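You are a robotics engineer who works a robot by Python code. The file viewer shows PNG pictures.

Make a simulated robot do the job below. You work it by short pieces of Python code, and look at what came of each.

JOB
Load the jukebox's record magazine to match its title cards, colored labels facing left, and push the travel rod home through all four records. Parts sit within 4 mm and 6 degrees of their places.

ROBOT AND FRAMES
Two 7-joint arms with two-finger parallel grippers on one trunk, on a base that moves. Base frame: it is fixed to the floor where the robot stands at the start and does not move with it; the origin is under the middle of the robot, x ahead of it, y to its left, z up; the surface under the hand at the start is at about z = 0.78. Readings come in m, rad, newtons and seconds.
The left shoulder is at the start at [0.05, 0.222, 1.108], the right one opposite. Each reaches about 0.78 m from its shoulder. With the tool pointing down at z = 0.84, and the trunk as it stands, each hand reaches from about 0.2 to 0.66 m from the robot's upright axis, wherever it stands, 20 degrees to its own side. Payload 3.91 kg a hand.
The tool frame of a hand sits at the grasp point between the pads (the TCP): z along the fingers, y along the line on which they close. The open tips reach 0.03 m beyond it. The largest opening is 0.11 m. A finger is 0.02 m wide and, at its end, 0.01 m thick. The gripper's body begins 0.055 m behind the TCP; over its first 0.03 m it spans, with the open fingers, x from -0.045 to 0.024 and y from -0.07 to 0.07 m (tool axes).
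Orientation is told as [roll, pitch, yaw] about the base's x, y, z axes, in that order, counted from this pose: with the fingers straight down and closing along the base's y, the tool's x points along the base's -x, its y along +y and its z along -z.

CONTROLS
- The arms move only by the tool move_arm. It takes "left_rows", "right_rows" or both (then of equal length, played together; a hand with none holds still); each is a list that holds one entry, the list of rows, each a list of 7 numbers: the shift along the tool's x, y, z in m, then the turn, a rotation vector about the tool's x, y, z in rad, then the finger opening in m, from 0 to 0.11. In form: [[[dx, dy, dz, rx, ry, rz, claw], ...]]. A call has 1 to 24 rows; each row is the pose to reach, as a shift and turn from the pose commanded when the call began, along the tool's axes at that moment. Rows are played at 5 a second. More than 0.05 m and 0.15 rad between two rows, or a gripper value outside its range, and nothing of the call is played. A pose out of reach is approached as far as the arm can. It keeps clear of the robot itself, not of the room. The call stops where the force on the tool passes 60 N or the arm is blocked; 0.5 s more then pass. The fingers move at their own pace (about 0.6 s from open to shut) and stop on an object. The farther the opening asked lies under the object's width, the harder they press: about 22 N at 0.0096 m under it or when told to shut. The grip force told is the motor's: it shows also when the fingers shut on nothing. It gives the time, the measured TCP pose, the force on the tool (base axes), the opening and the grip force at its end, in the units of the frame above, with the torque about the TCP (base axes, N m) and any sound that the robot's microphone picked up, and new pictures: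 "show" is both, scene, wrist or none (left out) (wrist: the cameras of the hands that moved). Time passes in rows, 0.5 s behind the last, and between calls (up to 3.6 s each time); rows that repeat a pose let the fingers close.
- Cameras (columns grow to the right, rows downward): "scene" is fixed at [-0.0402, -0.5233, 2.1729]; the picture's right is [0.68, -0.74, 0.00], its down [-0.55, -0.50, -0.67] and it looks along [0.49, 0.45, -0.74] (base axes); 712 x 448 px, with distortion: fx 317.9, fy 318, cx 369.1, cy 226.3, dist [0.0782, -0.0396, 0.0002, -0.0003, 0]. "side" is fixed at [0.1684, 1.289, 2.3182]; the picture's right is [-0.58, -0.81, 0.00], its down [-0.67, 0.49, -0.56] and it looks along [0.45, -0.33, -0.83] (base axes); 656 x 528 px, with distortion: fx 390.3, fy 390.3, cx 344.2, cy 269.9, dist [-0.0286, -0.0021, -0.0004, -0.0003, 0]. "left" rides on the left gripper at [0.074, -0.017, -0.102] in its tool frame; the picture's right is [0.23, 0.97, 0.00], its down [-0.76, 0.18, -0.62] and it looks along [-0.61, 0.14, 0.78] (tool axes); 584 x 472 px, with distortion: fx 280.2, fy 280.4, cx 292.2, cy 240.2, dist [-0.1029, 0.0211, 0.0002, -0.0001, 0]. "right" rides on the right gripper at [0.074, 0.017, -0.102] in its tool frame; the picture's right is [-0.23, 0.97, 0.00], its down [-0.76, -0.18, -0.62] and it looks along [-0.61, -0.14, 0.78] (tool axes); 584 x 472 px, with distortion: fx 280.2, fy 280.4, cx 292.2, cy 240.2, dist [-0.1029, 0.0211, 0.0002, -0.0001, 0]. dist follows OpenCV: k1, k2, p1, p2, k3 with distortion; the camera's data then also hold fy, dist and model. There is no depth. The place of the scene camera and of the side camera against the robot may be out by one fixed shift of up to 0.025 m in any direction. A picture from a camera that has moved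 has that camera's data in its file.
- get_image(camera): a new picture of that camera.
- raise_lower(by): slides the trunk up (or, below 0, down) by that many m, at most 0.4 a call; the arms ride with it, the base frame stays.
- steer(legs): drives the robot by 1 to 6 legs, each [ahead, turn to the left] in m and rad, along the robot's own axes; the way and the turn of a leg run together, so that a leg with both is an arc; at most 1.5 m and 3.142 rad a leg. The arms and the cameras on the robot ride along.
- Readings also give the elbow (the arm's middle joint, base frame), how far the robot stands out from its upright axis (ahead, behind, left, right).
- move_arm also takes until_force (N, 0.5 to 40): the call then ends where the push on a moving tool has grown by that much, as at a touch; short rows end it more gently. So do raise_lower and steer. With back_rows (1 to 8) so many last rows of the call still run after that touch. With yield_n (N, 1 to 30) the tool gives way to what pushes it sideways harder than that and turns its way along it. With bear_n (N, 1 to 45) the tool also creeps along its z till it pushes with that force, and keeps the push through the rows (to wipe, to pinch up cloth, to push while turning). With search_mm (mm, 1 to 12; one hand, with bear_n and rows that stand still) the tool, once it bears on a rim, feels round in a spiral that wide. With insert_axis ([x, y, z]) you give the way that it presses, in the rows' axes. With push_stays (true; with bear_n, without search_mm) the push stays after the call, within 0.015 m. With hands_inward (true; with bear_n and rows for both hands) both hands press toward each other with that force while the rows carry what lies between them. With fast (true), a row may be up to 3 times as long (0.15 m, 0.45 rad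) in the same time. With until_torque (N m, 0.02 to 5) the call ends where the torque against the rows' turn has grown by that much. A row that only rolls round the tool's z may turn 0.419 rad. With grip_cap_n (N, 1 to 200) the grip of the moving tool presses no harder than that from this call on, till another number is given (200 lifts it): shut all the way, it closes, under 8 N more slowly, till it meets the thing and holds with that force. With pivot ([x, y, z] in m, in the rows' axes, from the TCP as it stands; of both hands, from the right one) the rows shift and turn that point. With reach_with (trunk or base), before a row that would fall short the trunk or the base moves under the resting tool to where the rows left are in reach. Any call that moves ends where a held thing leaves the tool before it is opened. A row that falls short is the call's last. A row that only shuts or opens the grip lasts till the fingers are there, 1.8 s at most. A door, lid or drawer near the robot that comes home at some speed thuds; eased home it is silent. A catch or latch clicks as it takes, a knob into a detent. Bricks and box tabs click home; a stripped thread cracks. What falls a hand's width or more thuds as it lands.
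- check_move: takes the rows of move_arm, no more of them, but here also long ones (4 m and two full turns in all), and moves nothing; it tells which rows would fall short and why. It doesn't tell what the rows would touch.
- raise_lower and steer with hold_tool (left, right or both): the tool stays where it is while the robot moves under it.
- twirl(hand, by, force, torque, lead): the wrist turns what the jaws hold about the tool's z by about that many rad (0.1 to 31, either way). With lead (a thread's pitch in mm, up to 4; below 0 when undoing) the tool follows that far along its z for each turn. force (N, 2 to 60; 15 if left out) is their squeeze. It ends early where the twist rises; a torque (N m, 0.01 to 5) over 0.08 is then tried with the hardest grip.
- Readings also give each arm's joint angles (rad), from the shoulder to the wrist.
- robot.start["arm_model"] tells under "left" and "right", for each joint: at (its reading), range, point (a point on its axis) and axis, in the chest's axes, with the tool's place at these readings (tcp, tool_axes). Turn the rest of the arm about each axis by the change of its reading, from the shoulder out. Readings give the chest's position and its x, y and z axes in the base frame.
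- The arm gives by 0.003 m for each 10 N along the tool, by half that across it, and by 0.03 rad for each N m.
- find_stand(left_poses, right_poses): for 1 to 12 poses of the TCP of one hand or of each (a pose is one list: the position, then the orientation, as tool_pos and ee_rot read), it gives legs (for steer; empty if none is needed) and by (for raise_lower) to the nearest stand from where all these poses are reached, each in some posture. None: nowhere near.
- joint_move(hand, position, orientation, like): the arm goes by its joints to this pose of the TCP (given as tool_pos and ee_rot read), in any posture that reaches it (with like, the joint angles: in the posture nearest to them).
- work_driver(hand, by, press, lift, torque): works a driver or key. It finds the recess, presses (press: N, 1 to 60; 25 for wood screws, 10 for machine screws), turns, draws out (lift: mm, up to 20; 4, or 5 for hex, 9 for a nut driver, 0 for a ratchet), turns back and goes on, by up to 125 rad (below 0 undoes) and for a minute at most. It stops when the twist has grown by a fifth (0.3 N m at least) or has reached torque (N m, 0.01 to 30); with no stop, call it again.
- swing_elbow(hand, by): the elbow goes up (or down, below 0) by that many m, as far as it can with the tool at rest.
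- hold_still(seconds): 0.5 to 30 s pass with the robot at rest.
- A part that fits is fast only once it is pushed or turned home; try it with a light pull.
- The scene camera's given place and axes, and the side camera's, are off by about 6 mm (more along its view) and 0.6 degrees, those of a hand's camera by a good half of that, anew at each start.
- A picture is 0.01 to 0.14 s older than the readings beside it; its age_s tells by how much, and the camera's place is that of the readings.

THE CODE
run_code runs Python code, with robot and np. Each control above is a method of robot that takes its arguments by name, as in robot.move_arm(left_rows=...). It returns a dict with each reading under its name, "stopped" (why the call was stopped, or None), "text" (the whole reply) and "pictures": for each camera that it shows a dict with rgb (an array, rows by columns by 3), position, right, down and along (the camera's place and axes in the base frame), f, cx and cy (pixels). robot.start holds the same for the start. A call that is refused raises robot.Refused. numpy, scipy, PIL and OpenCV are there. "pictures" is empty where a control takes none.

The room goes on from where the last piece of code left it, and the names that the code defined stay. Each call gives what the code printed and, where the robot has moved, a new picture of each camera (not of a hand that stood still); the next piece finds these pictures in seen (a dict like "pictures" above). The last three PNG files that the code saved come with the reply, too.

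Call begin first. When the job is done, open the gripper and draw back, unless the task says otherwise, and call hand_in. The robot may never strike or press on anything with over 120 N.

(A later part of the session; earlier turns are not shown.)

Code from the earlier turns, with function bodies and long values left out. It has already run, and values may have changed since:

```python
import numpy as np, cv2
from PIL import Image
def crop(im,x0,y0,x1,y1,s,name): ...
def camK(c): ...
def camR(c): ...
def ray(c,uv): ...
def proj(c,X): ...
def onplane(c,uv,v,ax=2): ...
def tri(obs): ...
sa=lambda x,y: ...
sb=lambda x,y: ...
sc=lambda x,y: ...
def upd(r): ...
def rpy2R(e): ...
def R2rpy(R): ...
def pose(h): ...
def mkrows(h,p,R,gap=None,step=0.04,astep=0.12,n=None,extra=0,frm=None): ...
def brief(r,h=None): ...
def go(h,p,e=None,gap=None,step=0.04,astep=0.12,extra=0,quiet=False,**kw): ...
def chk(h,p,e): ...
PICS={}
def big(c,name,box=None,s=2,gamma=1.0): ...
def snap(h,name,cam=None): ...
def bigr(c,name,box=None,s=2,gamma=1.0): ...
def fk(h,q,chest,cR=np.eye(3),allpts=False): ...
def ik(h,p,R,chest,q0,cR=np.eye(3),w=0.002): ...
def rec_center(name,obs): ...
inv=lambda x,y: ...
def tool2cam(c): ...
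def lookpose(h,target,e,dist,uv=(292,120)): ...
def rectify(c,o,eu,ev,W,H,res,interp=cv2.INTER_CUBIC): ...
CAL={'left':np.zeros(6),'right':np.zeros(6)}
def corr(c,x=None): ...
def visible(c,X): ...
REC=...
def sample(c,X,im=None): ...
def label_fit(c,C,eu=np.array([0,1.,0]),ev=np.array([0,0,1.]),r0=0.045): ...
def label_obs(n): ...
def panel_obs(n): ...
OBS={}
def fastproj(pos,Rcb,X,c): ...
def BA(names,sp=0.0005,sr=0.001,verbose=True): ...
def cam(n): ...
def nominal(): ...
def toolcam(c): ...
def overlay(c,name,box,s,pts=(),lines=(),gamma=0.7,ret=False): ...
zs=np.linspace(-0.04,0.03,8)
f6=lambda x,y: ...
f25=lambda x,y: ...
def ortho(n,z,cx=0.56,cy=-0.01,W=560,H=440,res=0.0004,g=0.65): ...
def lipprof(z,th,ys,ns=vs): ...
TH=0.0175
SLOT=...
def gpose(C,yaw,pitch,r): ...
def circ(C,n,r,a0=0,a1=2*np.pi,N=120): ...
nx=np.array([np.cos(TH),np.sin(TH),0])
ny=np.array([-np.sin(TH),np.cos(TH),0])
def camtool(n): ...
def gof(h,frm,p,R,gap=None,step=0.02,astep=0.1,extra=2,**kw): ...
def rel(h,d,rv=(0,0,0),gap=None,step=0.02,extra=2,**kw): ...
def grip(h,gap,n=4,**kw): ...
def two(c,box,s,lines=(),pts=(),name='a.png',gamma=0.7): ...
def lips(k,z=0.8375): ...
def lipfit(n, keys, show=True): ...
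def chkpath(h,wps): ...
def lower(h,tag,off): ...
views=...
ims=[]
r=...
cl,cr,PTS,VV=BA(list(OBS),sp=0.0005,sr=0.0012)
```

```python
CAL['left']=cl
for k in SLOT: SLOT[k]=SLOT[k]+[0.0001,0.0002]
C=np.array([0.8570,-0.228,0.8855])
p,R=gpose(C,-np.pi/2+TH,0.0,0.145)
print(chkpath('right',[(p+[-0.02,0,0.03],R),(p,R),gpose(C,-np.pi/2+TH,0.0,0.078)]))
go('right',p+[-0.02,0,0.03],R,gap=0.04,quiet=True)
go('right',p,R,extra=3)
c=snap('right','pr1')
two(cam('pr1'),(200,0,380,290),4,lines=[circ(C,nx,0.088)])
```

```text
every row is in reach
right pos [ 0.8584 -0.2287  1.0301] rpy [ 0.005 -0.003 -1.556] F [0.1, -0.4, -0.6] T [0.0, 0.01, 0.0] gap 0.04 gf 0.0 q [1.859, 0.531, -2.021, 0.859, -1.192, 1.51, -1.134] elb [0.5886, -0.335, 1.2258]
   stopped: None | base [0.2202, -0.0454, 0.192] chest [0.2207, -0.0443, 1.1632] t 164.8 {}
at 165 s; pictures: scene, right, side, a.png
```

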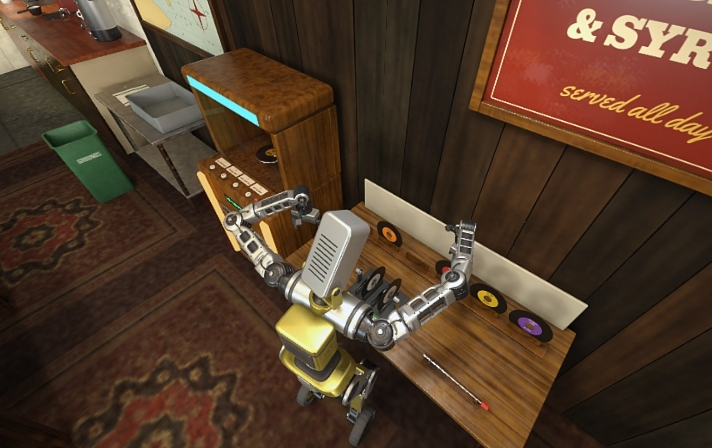

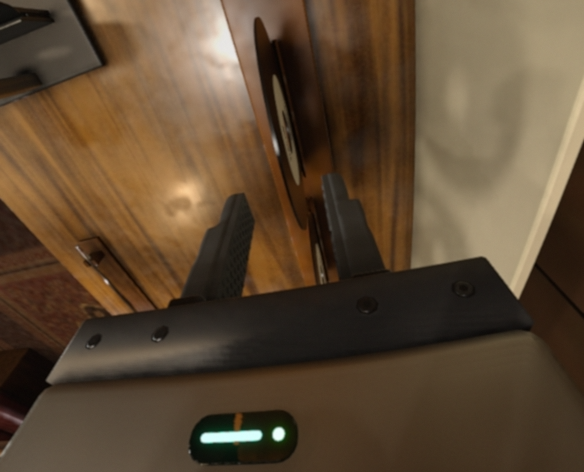

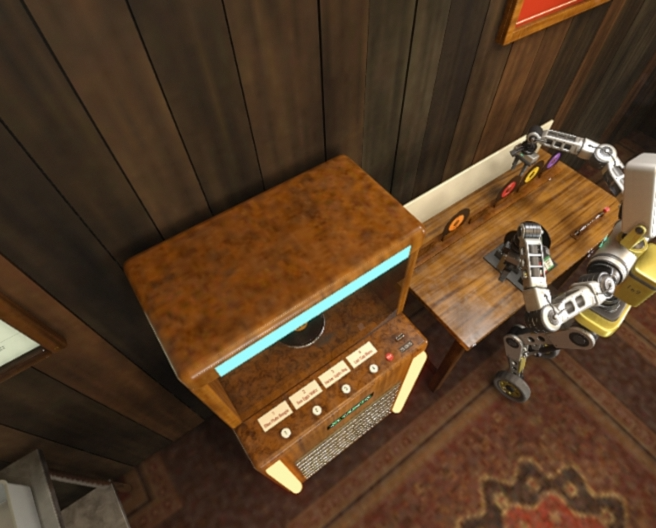

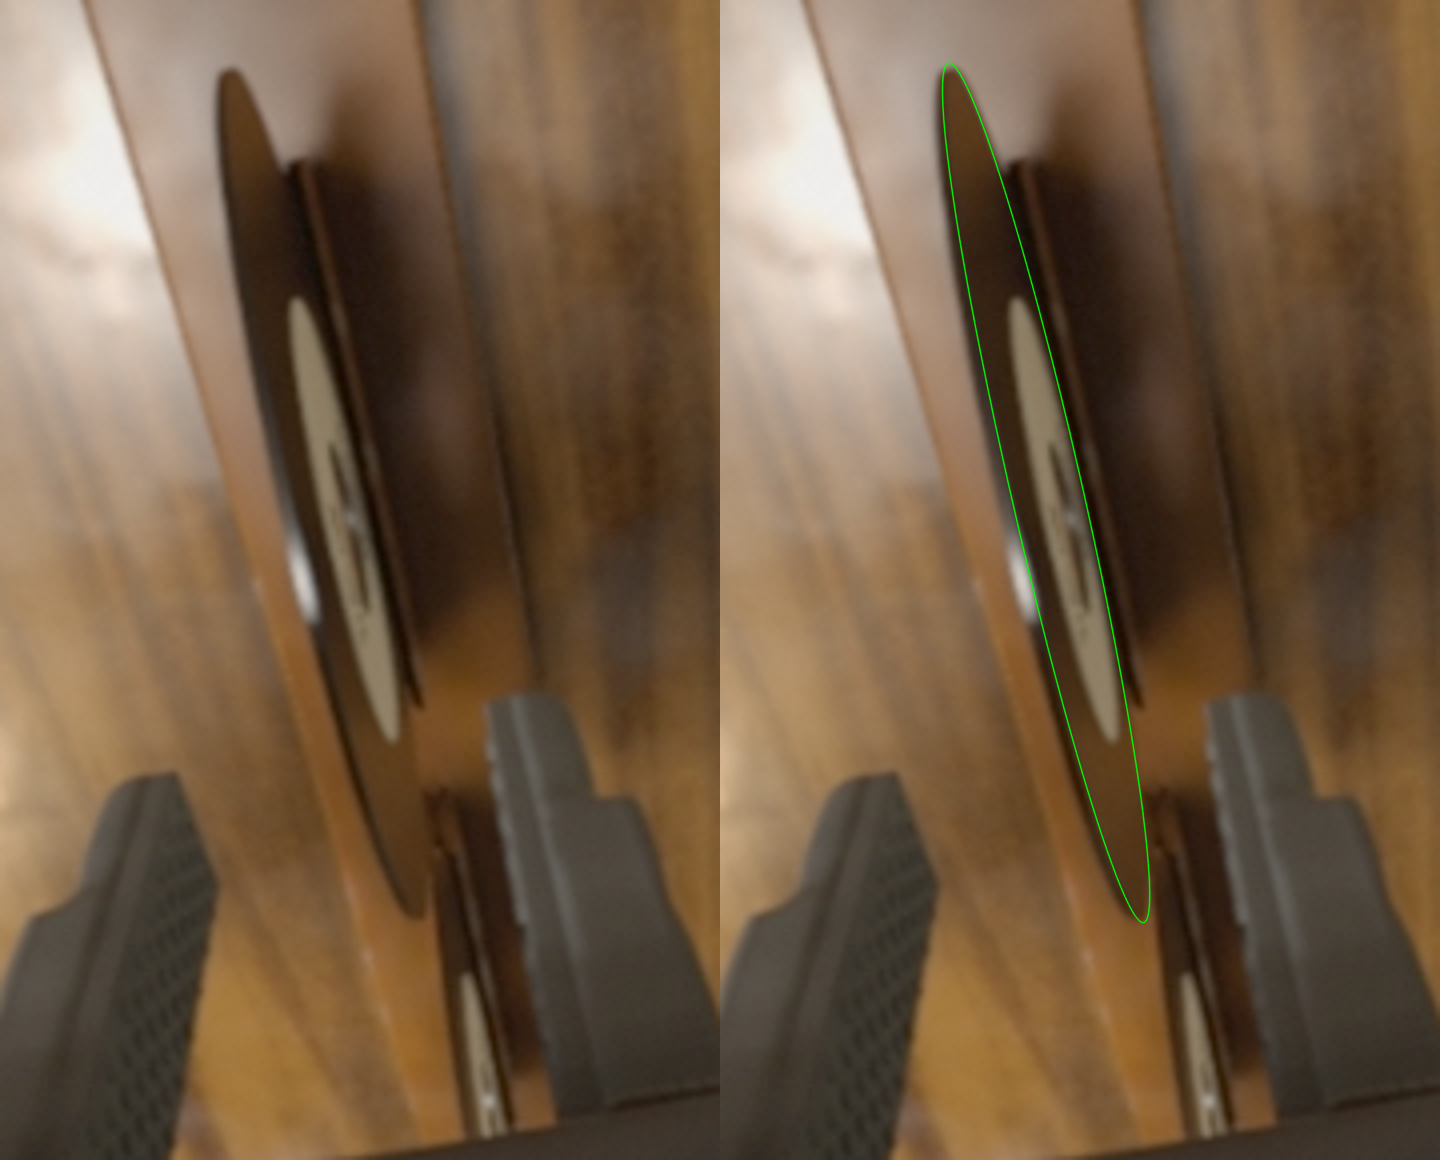

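```python
C=np.array([0.8560,-0.228,0.8855])
p,R=gpose(C,-np.pi/2+TH,0.0,0.079)
gof('right',camtool('pr1'),p,R,gap=0.026,until_force=4)
snap('right','pr2'); print(camtool('pr2')[0],R2rpy(camtool('pr2')[1]),p)
two(toolcam(PICS['pr2']),(200,0,380,290),4,lines=[circ([0,0,0.079],[0,1,0],0.0875)])
```

```text
right pos [ 0.8557 -0.2277  0.9634] rpy [-0.001  0.004 -1.555] F [-0.2, 0.7, 1.0] T [0.0, 0.03, 0.02] gap 0.0262 gf 0.0 q [1.768, 0.539, -2.073, 0.895, -1.178, 1.374, -1.124] elb [0.5909, -0.3383, 1.2033]
   stopped: None | base [0.2202, -0.0454, 0.192] chest [0.2202, -0.045, 1.16] t 168.1 {}
[ 0.8549 -0.2282  0.9631] [-0.0002  0.0034 -1.555 ] [ 0.856  -0.228   0.9645]
at 168 s; pictures: scene, right, side, a.png
```

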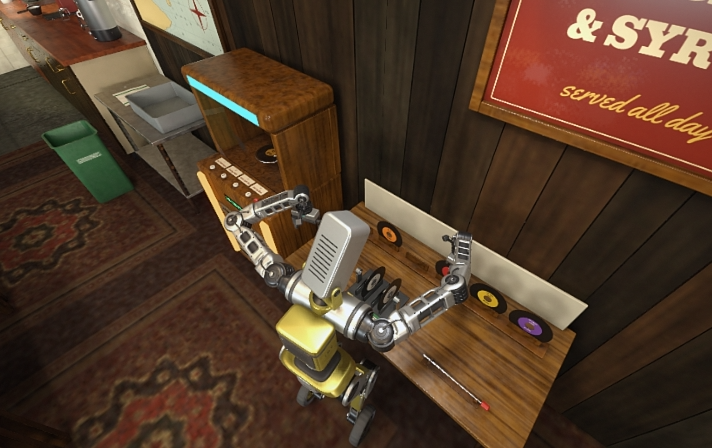

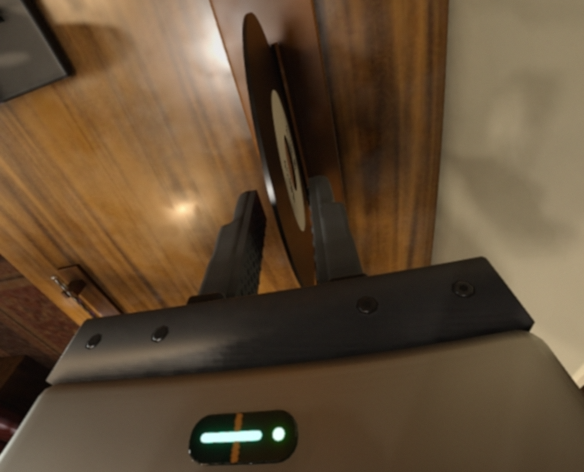

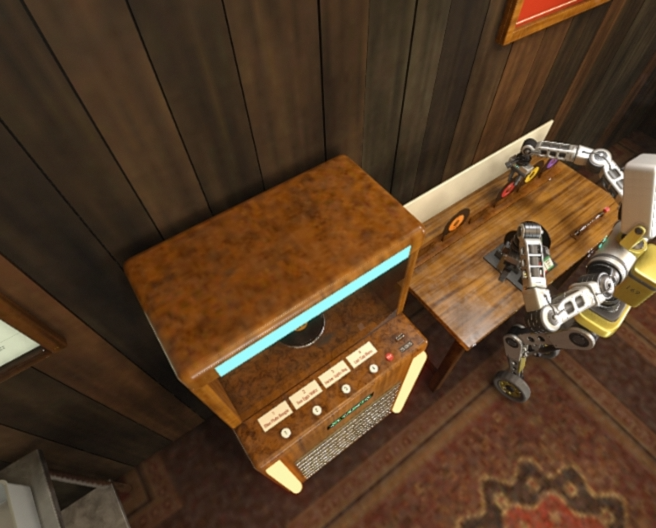

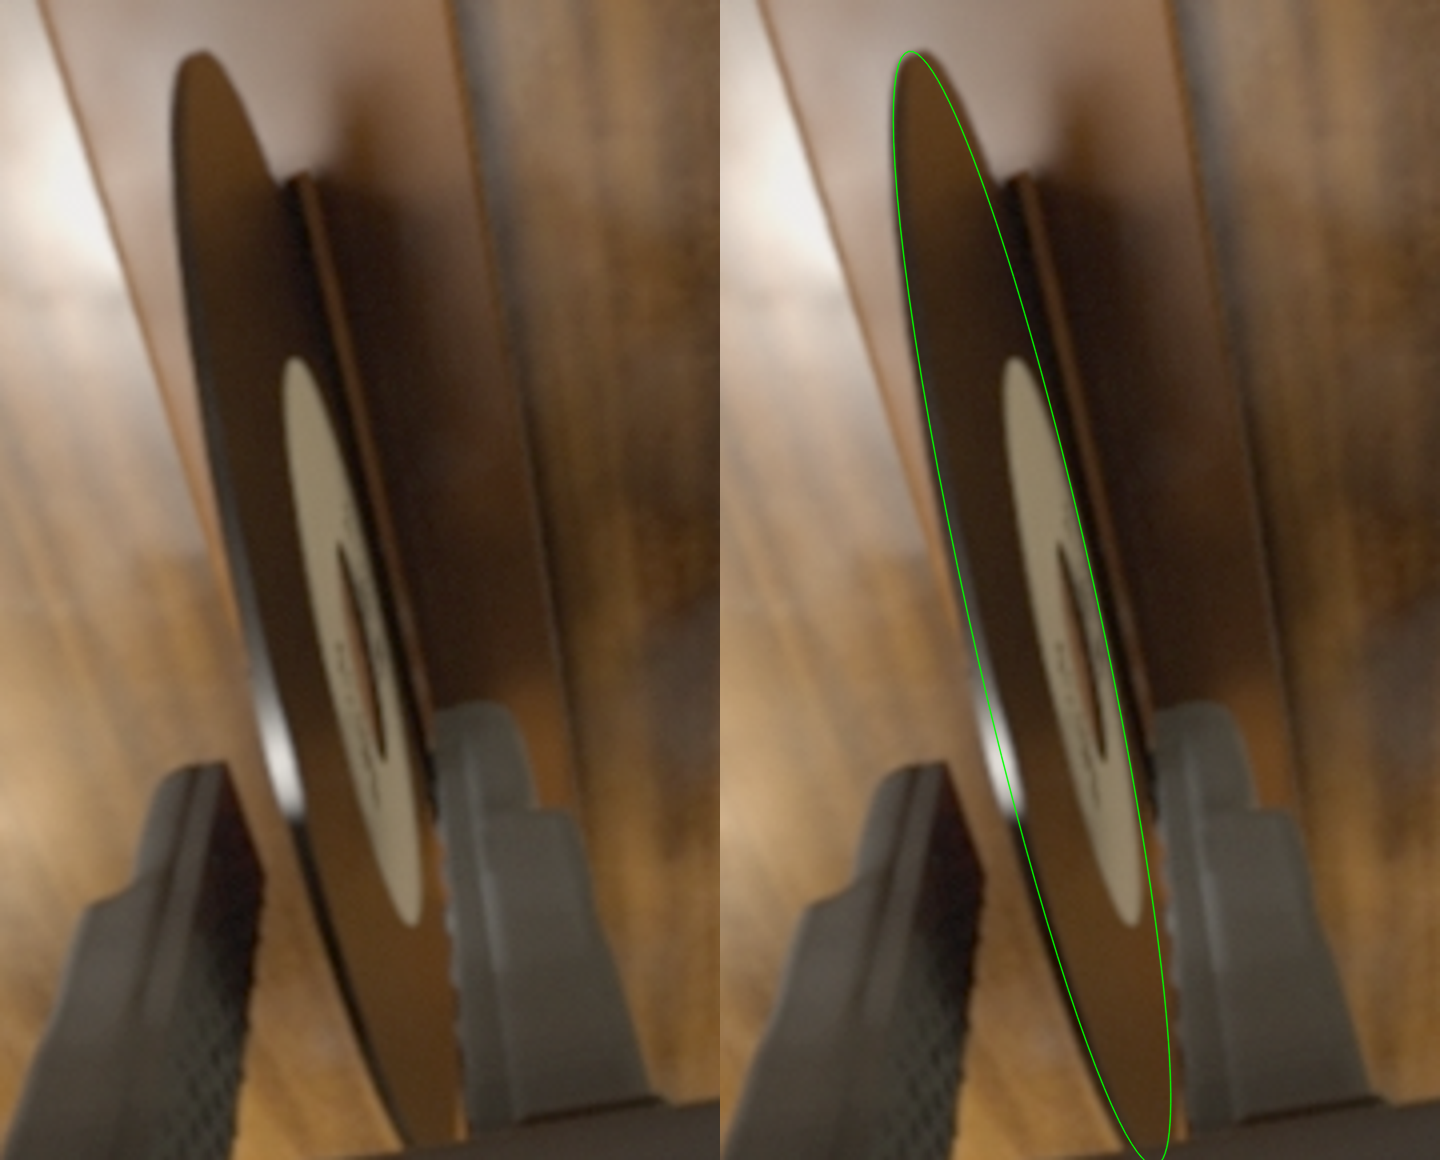

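```python
grip('right',0.012,n=2); r=grip('right',0.0,n=5)
if np.linalg.norm(r['right_ft_force'])<6:
    r=rel('right',[0,0,0.06],step=0.01,until_force=6)
    snap('right','pr4')
    two(toolcam(PICS['pr4']),(200,0,380,290),4,lines=[circ([0,0,0.079],[0,1,0],0.0875)],name='a.png')
W=[gpose([0.76,-0.22,1.09],-np.pi/2,0,0.079),gpose([0.64,-0.12,1.09],-np.pi+TH,0,0.079),gpose([*SLOT['red'],1.09],-np.pi+TH,0,0.079),gpose([*SLOT['red'],0.935],-np.pi+TH,0,0.079)]
print(chkpath('right',W))
```

```text
right pos [ 0.8557 -0.2276  0.9634] rpy [-0.001  0.004 -1.555] F [-0.2, -0.3, -0.9] T [0.02, 0.03, -0.02] gap 0.0122 gf 0.0 q [1.766, 0.539, -2.073, 0.894, -1.178, 1.374, -1.124] elb [0.5909, -0.3383, 1.2033]
   stopped: None | base [0.2202, -0.0454, 0.192] chest [0.2201, -0.045, 1.16] t 168.8 {}
right pos [ 0.8561 -0.2276  0.9634] rpy [ 0.003  0.003 -1.554] F [0.8, 0.9, -0.3] T [-0.04, -0.13, 0.02] gap 0.0016 gf 22.5 q [1.768, 0.543, -2.073, 0.899, -1.182, 1.368, -1.121] elb [0.5931, -0.3398, 1.2031]
   stopped: None | base [0.2202, -0.0454, 0.192] chest [0.2202, -0.045, 1.16] t 170.2 {}
right pos [ 0.8569 -0.2273  1.024 ] rpy [ 0.002  0.002 -1.554] F [0.2, -0.2, 0.6] T [-0.02, 0.01, 0.01] gap 0.0016 gf 21.4 q [1.861, 0.529, -2.044, 0.864, -1.168, 1.496, -1.136] elb [0.5896, -0.3362, 1.2285]
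   stopped: None | base [0.2202, -0.0454, 0.192] chest [0.2202, -0.045, 1.16] t 173.2 {}
every row is in reach
at 173 s; pictures: scene, right, side, a.png
```

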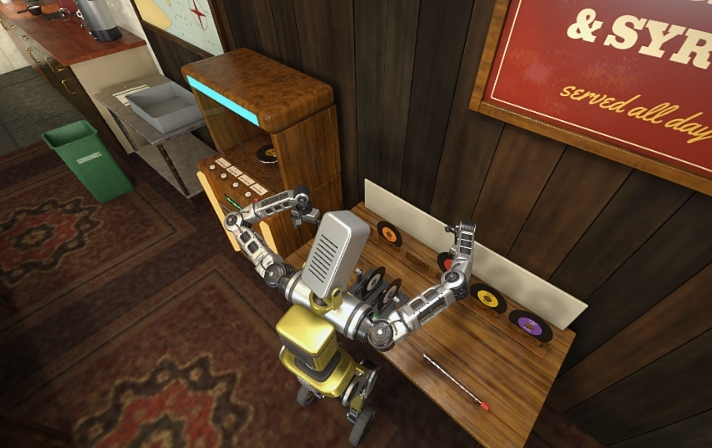

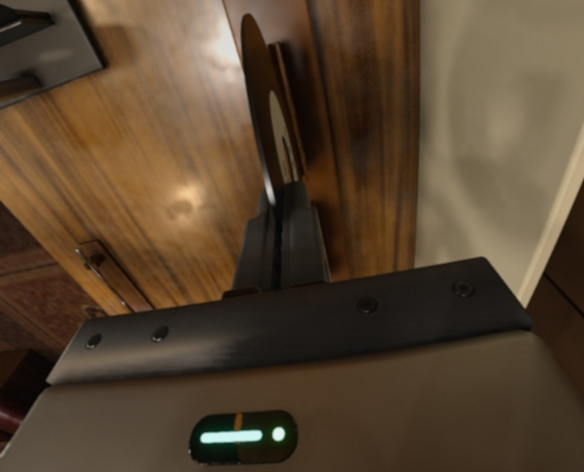

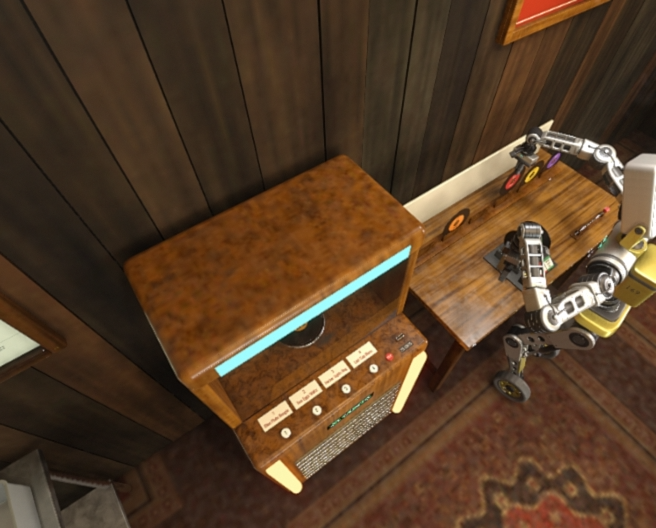

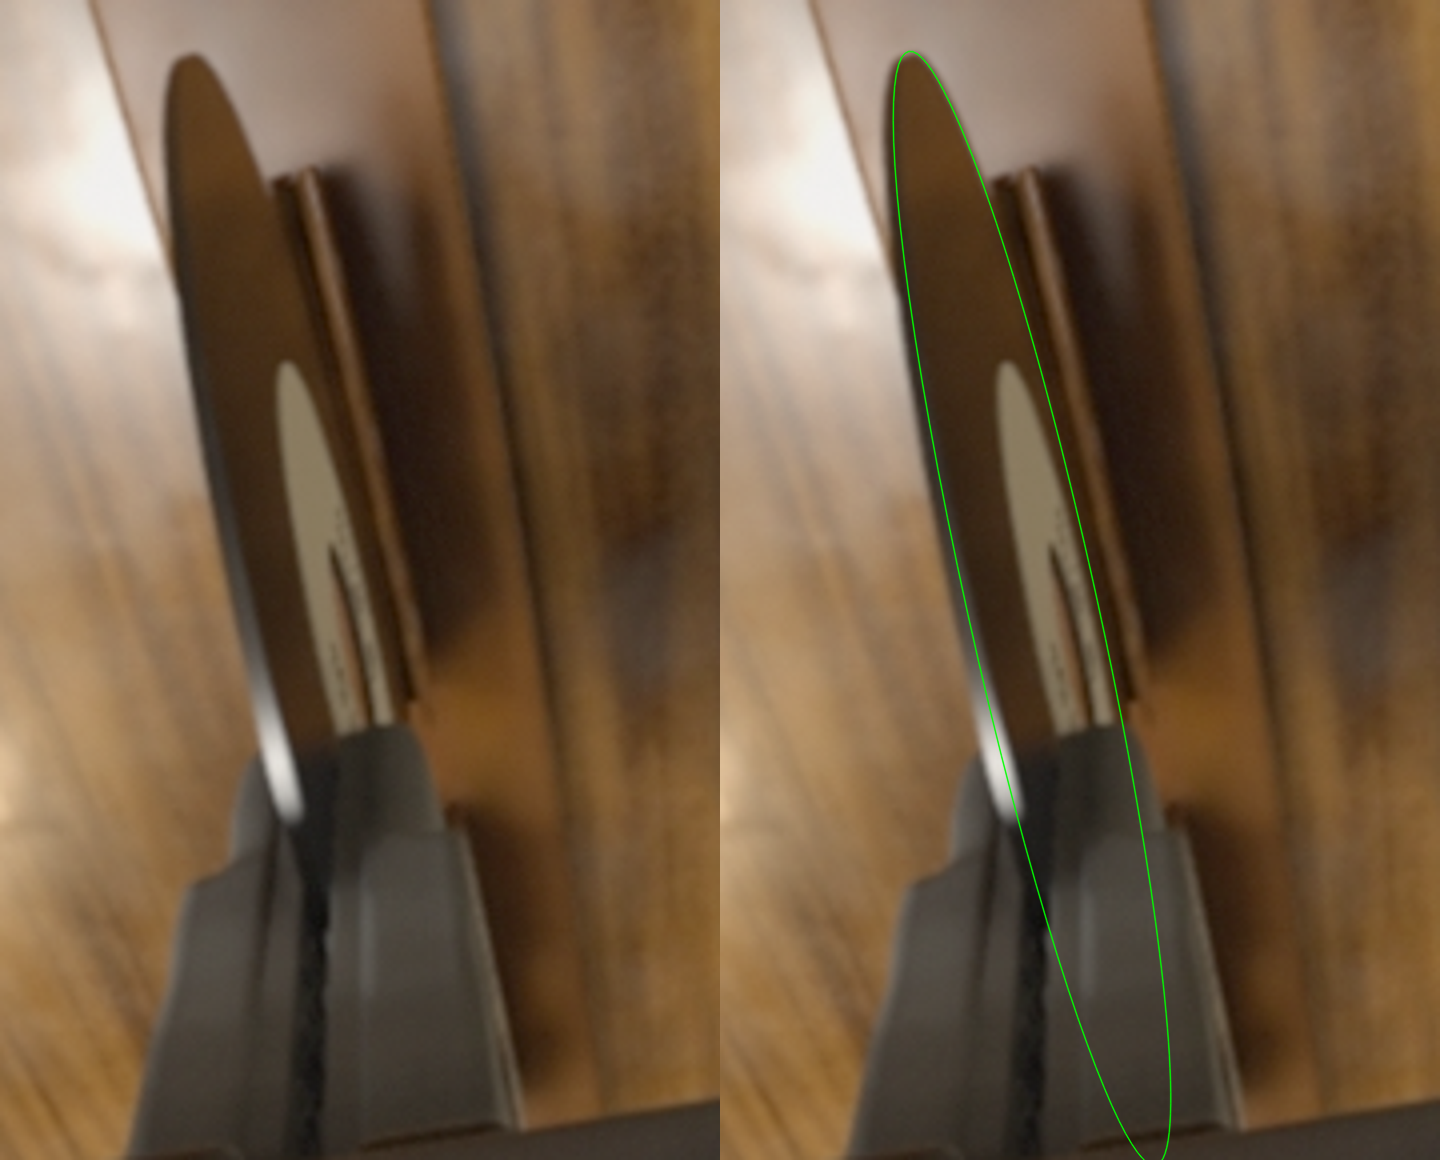

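```python
for i,(p,R) in enumerate(W):
    r=go('right',p,R,step=0.025 if i<3 else 0.015,astep=0.09,quiet=i<2,extra=3 if i>=2 else 0)
    if r['stopped']: break
snap('right','sr1'); lipfit('sr1',['red'])
pt,Rt=camtool('sr1'); print('rec centre',pt+Rt@[0,-0.0004,0.0785],R2rpy(Rt))
two(cam('sr1'),(170,0,400,250),4,lines=sum([lips(k) for k in ['red','green','blue']],[]))
```

```text
right pos [ 0.5739 -0.032   1.1692] rpy [-0.003 -0.001 -3.124] F [-0.6, -0.2, -1.0] T [0.0, 0.03, 0.0] gap 0.0016 gf 22.0 q [2.559, 0.349, -2.058, 1.796, -0.679, 1.388, 1.295] elb [0.4875, -0.3072, 1.3963]
   stopped: None | base [0.2202, -0.0454, 0.192] chest [0.2195, -0.0445, 1.1616] t 180.7 {}
right pos [ 0.5743 -0.0334  1.014 ] rpy [-0.001 -0.001 -3.124] F [-0.2, 0.4, -0.5] T [0.02, 0.01, 0.01] gap 0.0016 gf 21.8 q [2.353, 0.264, -2.257, 2.019, -0.946, 0.96, 1.456] elb [0.5346, -0.2709, 1.359]
   stopped: None | base [0.2202, -0.0454, 0.192] chest [0.2196, -0.0445, 1.1618] t 183.6 {}
{'red': (np.float64(-0.0004), np.float64(3.5))}
rec centre [ 0.5737 -0.034   0.9343] [-0.0011 -0.0024 -3.1244]
at 184 s; pictures: scene, right, side, a.png
```

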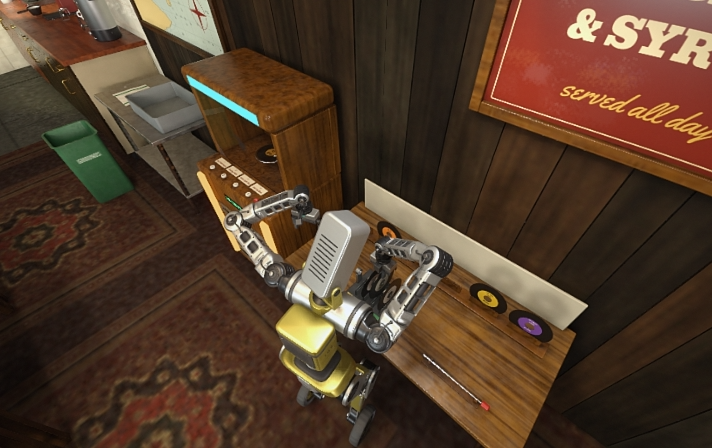

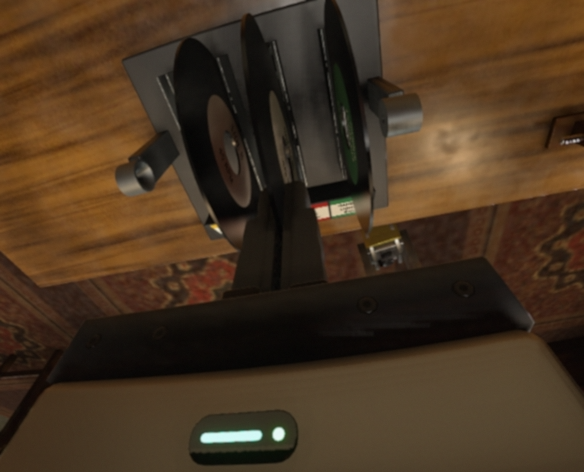

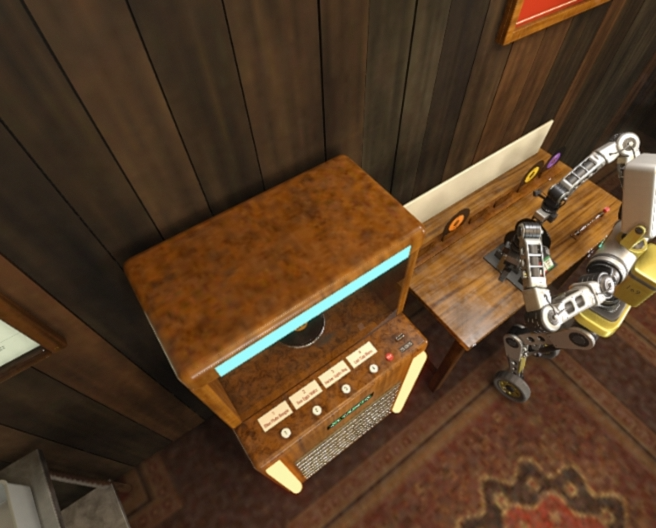

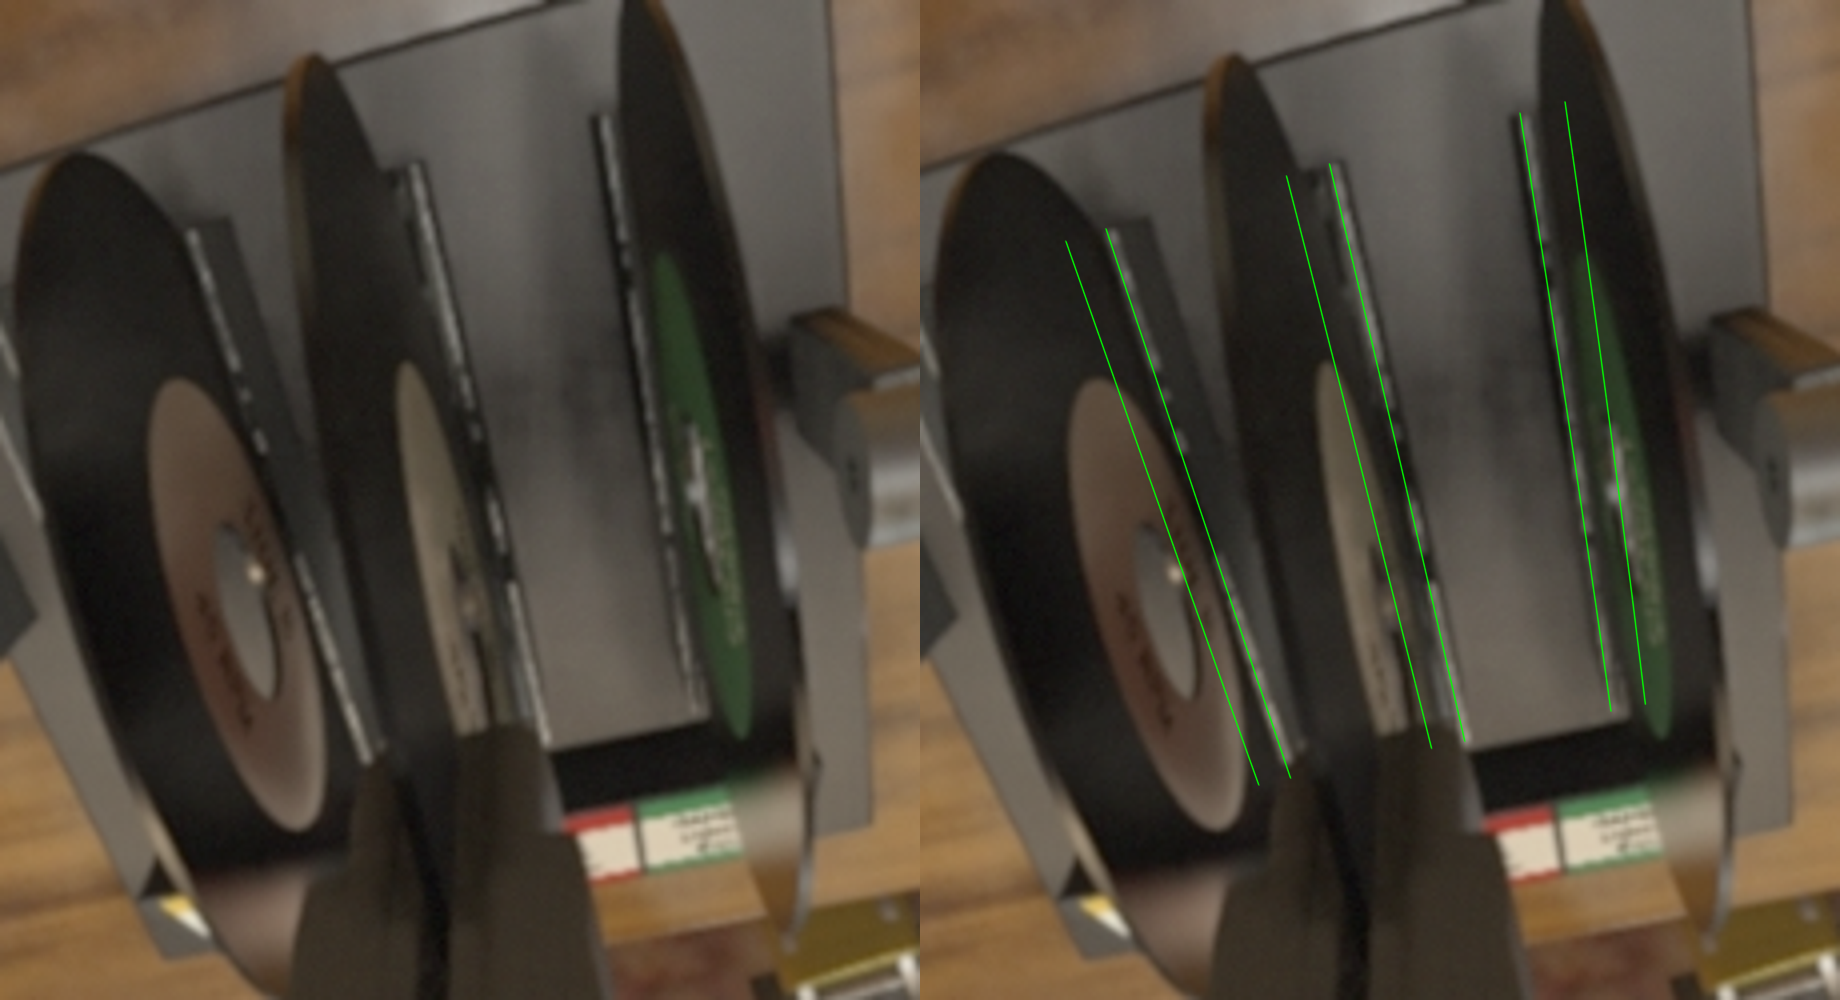

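```python
rel('right',[0.0005,0.0008,0],extra=0)
cc=lower('right','sr2',[0,-0.0004,0.0785])
if cc[2]<0.8885:
    grip('right',0.008,n=3); grip('right',0.022,n=3)
    rel('right',[0,0,0.075],step=0.015)
snap('right','sr4')
two(cam('sr4'),(170,0,400,250),4,lines=[circ([*SLOT[k],0.886],ny,0.088) for k in ['green','blue','red']])
```

```text
right pos [ 0.5742 -0.0333  1.0141] rpy [-0.001 -0.001 -3.124] F [0.0, 0.0, 0.0] T [-0.01, 0.01, 0.01] gap 0.0016 gf 22.2 q [2.353, 0.264, -2.255, 2.019, -0.944, 0.96, 1.456] elb [0.5346, -0.2709, 1.359]
   stopped: None | base [0.2202, -0.0454, 0.192] chest [0.2196, -0.0446, 1.1618] t 183.9 {}
right pos [ 0.5754 -0.0326  0.9773] rpy [-0.001 -0.001 -3.124] F [0.4, 0.5, -1.5] T [0.02, 0.02, -0.02] gap 0.0016 gf 21.7 q [2.286, 0.218, -2.311, 2.025, -1.019, 0.869, 1.503] elb [0.546, -0.2605, 1.3469]
   stopped: None | base [0.2202, -0.0454, 0.192] chest [0.2196, -0.0445, 1.1618] t 185.9 {}
right pos [ 0.5752 -0.0309  0.9639] rpy [-0.001 -0.001 -3.124] F [0.4, -0.5, 0.5] T [0.03, -0.01, -0.01] gap 0.0016 gf 22.2 q [2.262, 0.199, -2.332, 2.026, -1.049, 0.836, 1.522] elb [0.551, -0.2509, 1.3389]
   stopped: stopped in row 16 (right hand): the force on the tool changed by as much as was asked; the commanded pose now lies on the row's line, as far along as the tool got | base [0.2202, -0.0454, 0.192] chest [0.2195, -0.0446, 1.1617] t 189.6 {}
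rec centre [ 0.5741 -0.0328  0.8856] [-0.0019 -0.0027 -3.126 ]
right pos [ 0.5756 -0.0322  0.9638] rpy [-0.001 -0.001 -3.124] F [0.6, 0.3, -0.1] T [0.0, 0.01, 0.03] gap 0.0073 gf 0.1 q [2.262, 0.202, -2.334, 2.026, -1.051, 0.836, 1.52] elb [0.5518, -0.2532, 1.3402]
   stopped: None | base [0.2202, -0.0454, 0.192] chest [0.2195, -0.0446, 1.1618] t 190.6 {}
right pos [ 0.5756 -0.0322  0.9638] rpy [-0.001 -0.001 -3.124] F [-0.6, 0.4, -0.1] T [-0.02, 0.02, -0.03] gap 0.0222 gf 0.1 q [2.262, 0.202, -2.334, 2.026, -1.051, 0.836, 1.52] elb [0.5518, -0.2532, 1.3402]
   stopped: None | base [0.2202, -0.0454, 0.192] chest [0.2195, -0.0446, 1.1618] t 191.6 {}
right pos [ 0.5744 -0.0326  1.0392] rpy [-0.001 -0.001 -3.124] F [-0.5, 0.2, 0.2] T [0.01, 0.01, 0.02] gap 0.0222 gf 0.1 q [2.386, 0.295, -2.208, 2.0, -0.901, 1.038, 1.429] elb [0.5265, -0.284, 1.3641]
   stopped: None | base [0.2202, -0.0454, 0.192] chest [0.2196, -0.0445, 1.1618] t 193.1 {}
at 193 s; pictures: scene, right, side, a.png
```

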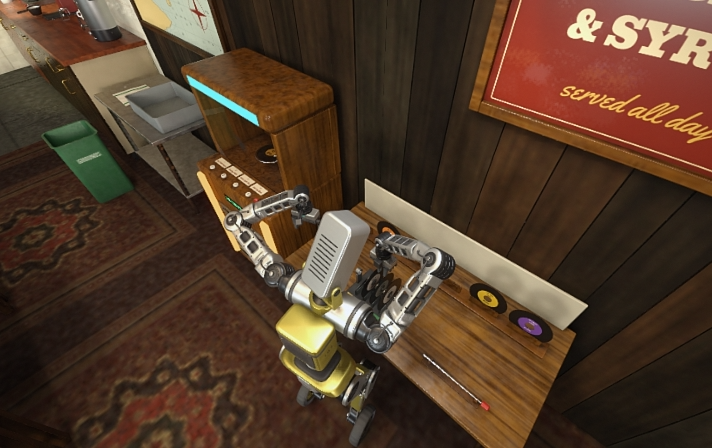

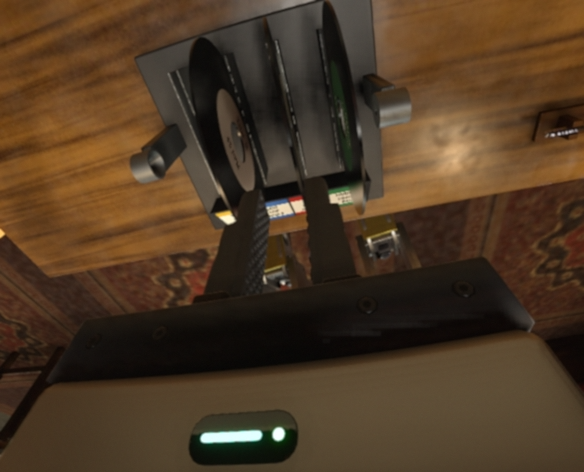

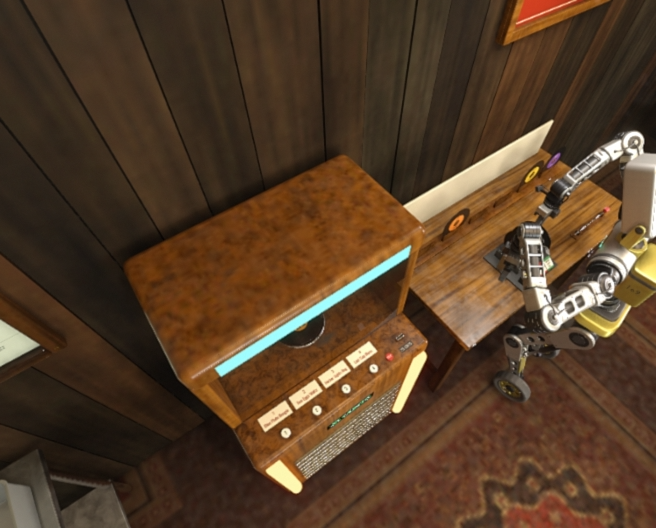

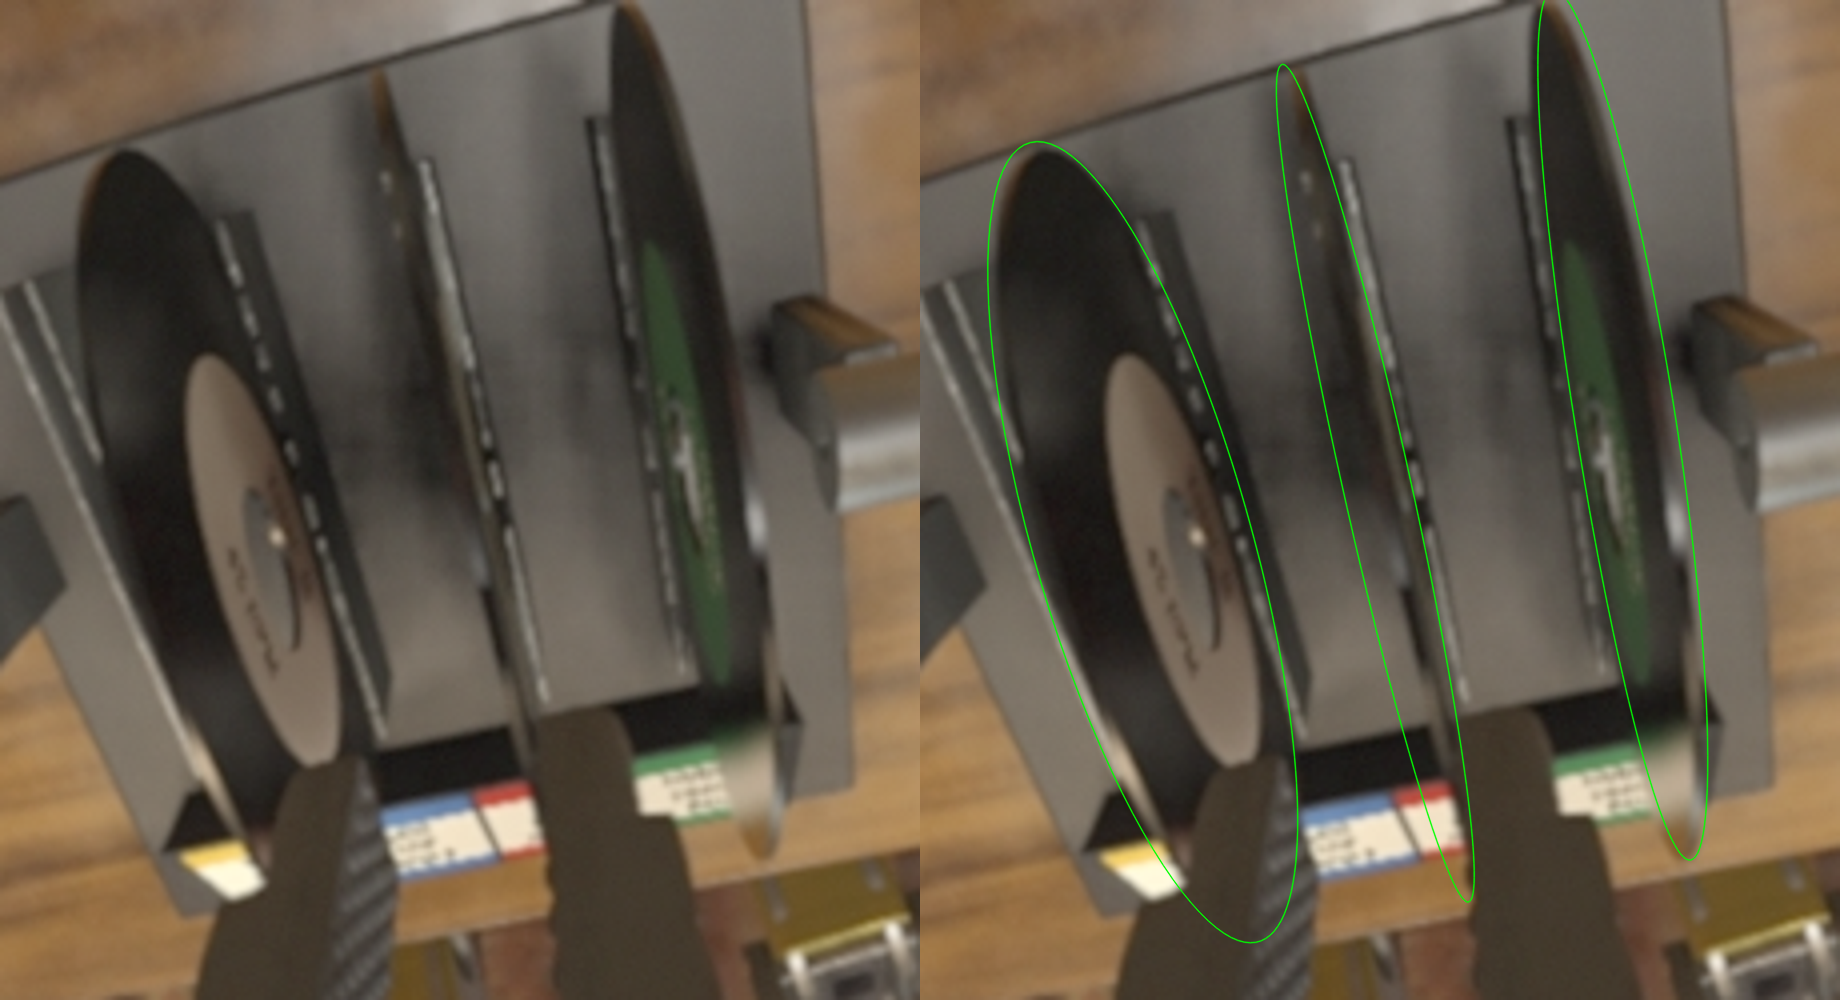

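```python
C=np.array([0.8603,-0.4188,0.8855]); PY=-0.25
p,R=gpose(C,-np.pi/2+TH,PY,0.145)
W=[([0.60,-0.10,1.09],[0,0,-3.0]),([0.72,-0.3,1.08],[0,-0.1,-1.57]),(p+[-0.02,0,0.03],R),(p,R)]
print(chkpath('right',W+[gpose(C,-np.pi/2+TH,PY,0.078)]))
for i,(p_,R_) in enumerate(W):
    r=go('right',p_,R_,gap=0.04,quiet=i<3,extra=3 if i==3 else 0)
    if r['stopped']: break
c=snap('right','py1')
two(cam('py1'),(200,0,380,290),4,lines=[circ(C,nx,0.0875)])
```

```text
every row is in reach
right pos [ 0.8595 -0.3812  1.0265] rpy [ 0.007 -0.254 -1.561] F [-0.6, -0.3, -1.0] T [0.02, 0.01, -0.02] gap 0.04 gf 0.1 q [1.895, 0.675, -2.171, 0.799, -1.367, 1.529, -1.346] elb [0.5729, -0.3779, 1.229]
   stopped: None | base [0.2202, -0.0454, 0.192] chest [0.2198, -0.0445, 1.1616] t 199.1 {}
at 199 s; pictures: scene, right, side, a.png
```

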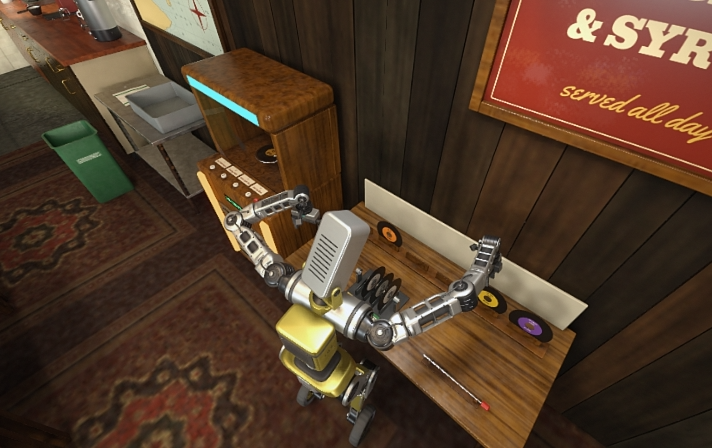

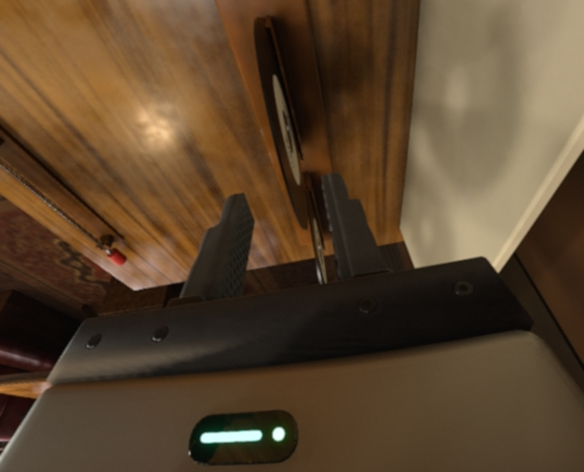

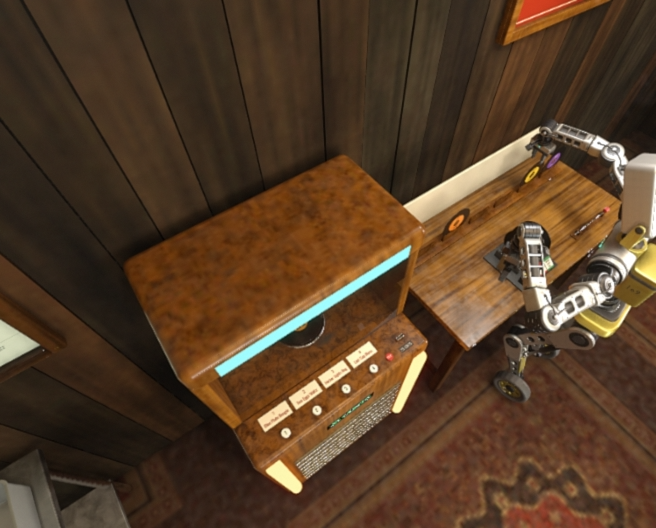

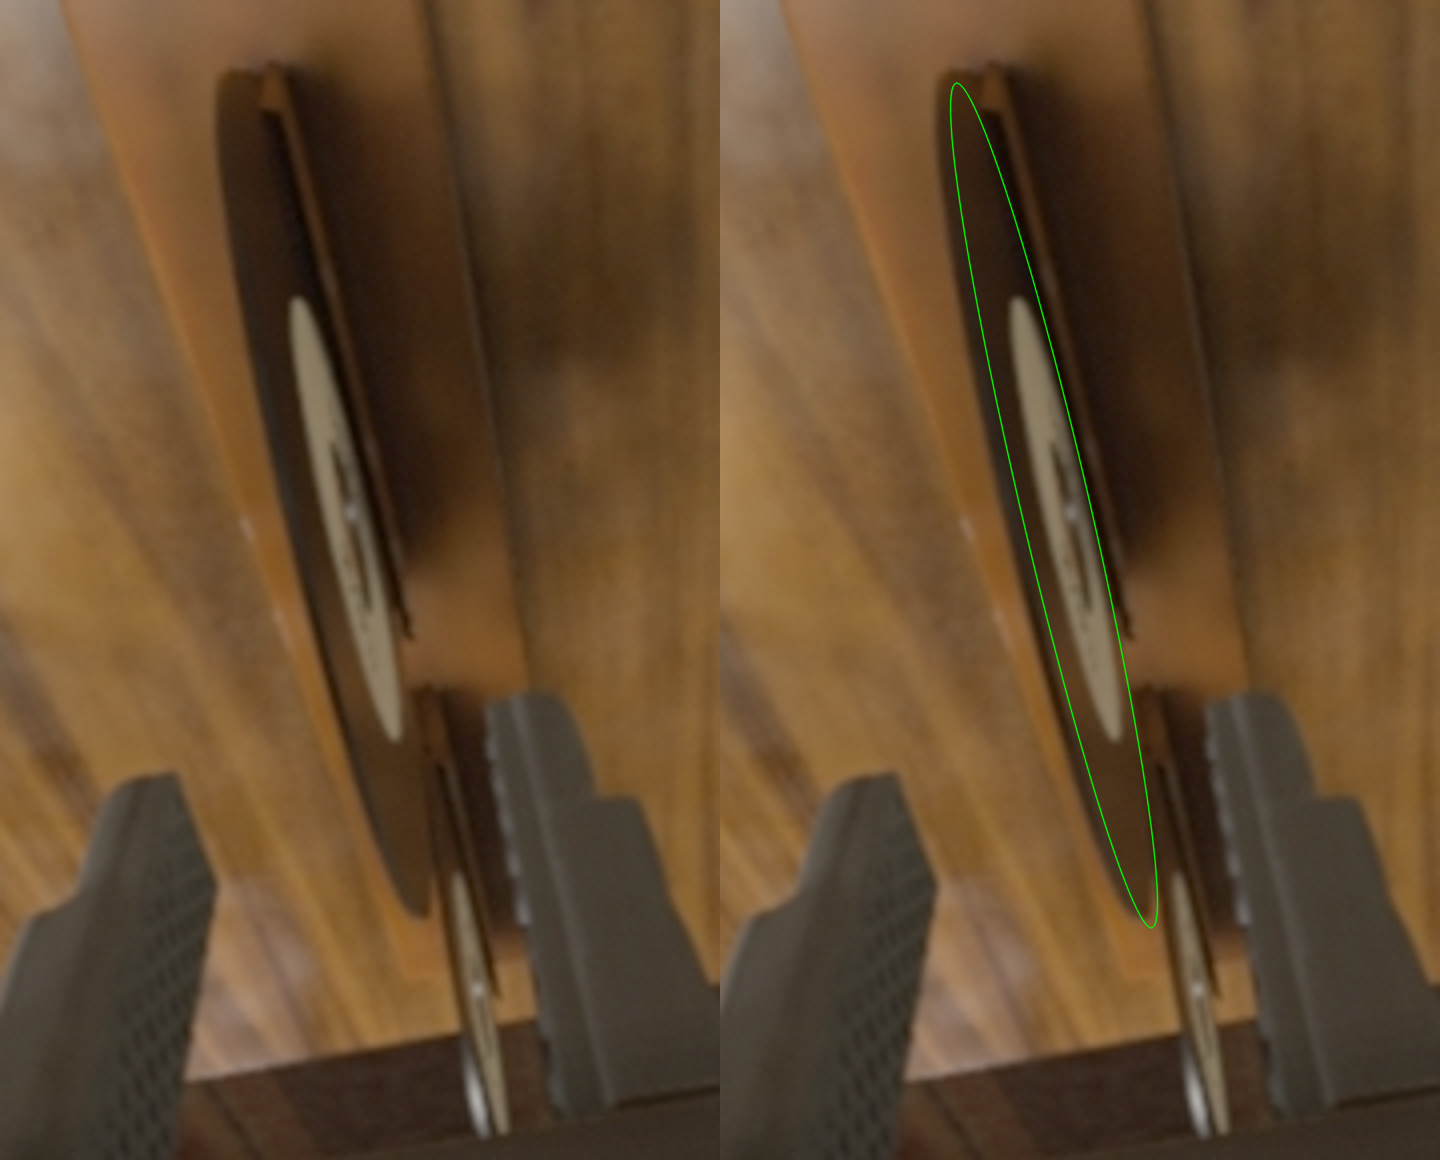

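```python
C=np.array([0.8590,-0.4172,0.8855])
p,R=gpose(C,-np.pi/2+TH-0.002,PY,0.079)
gof('right',camtool('py1'),p,R,gap=0.026,until_force=4)
snap('right','py2'); print(camtool('py2')[0],R2rpy(camtool('py2')[1]),p)
two(toolcam(PICS['py2']),(200,0,380,290),4,lines=[circ([0,0,0.079],[0,1,0],0.0875)])
```

```text
right pos [ 0.8596 -0.3984  0.963 ] rpy [ 0.    -0.251 -1.558] F [-0.2, -0.7, -0.6] T [0.04, 0.01, 0.0] gap 0.0264 gf 0.0 q [1.772, 0.705, -2.166, 0.789, -1.381, 1.408, -1.358] elb [0.5764, -0.385, 1.2014]
   stopped: None | base [0.2202, -0.0454, 0.192] chest [0.2195, -0.0445, 1.1616] t 202.3 {}
[ 0.8592 -0.3995  0.9636] [ 0.0015 -0.25   -1.5538] [ 0.8587 -0.3977  0.962 ]
at 202 s; pictures: scene, right, side, a.png
```

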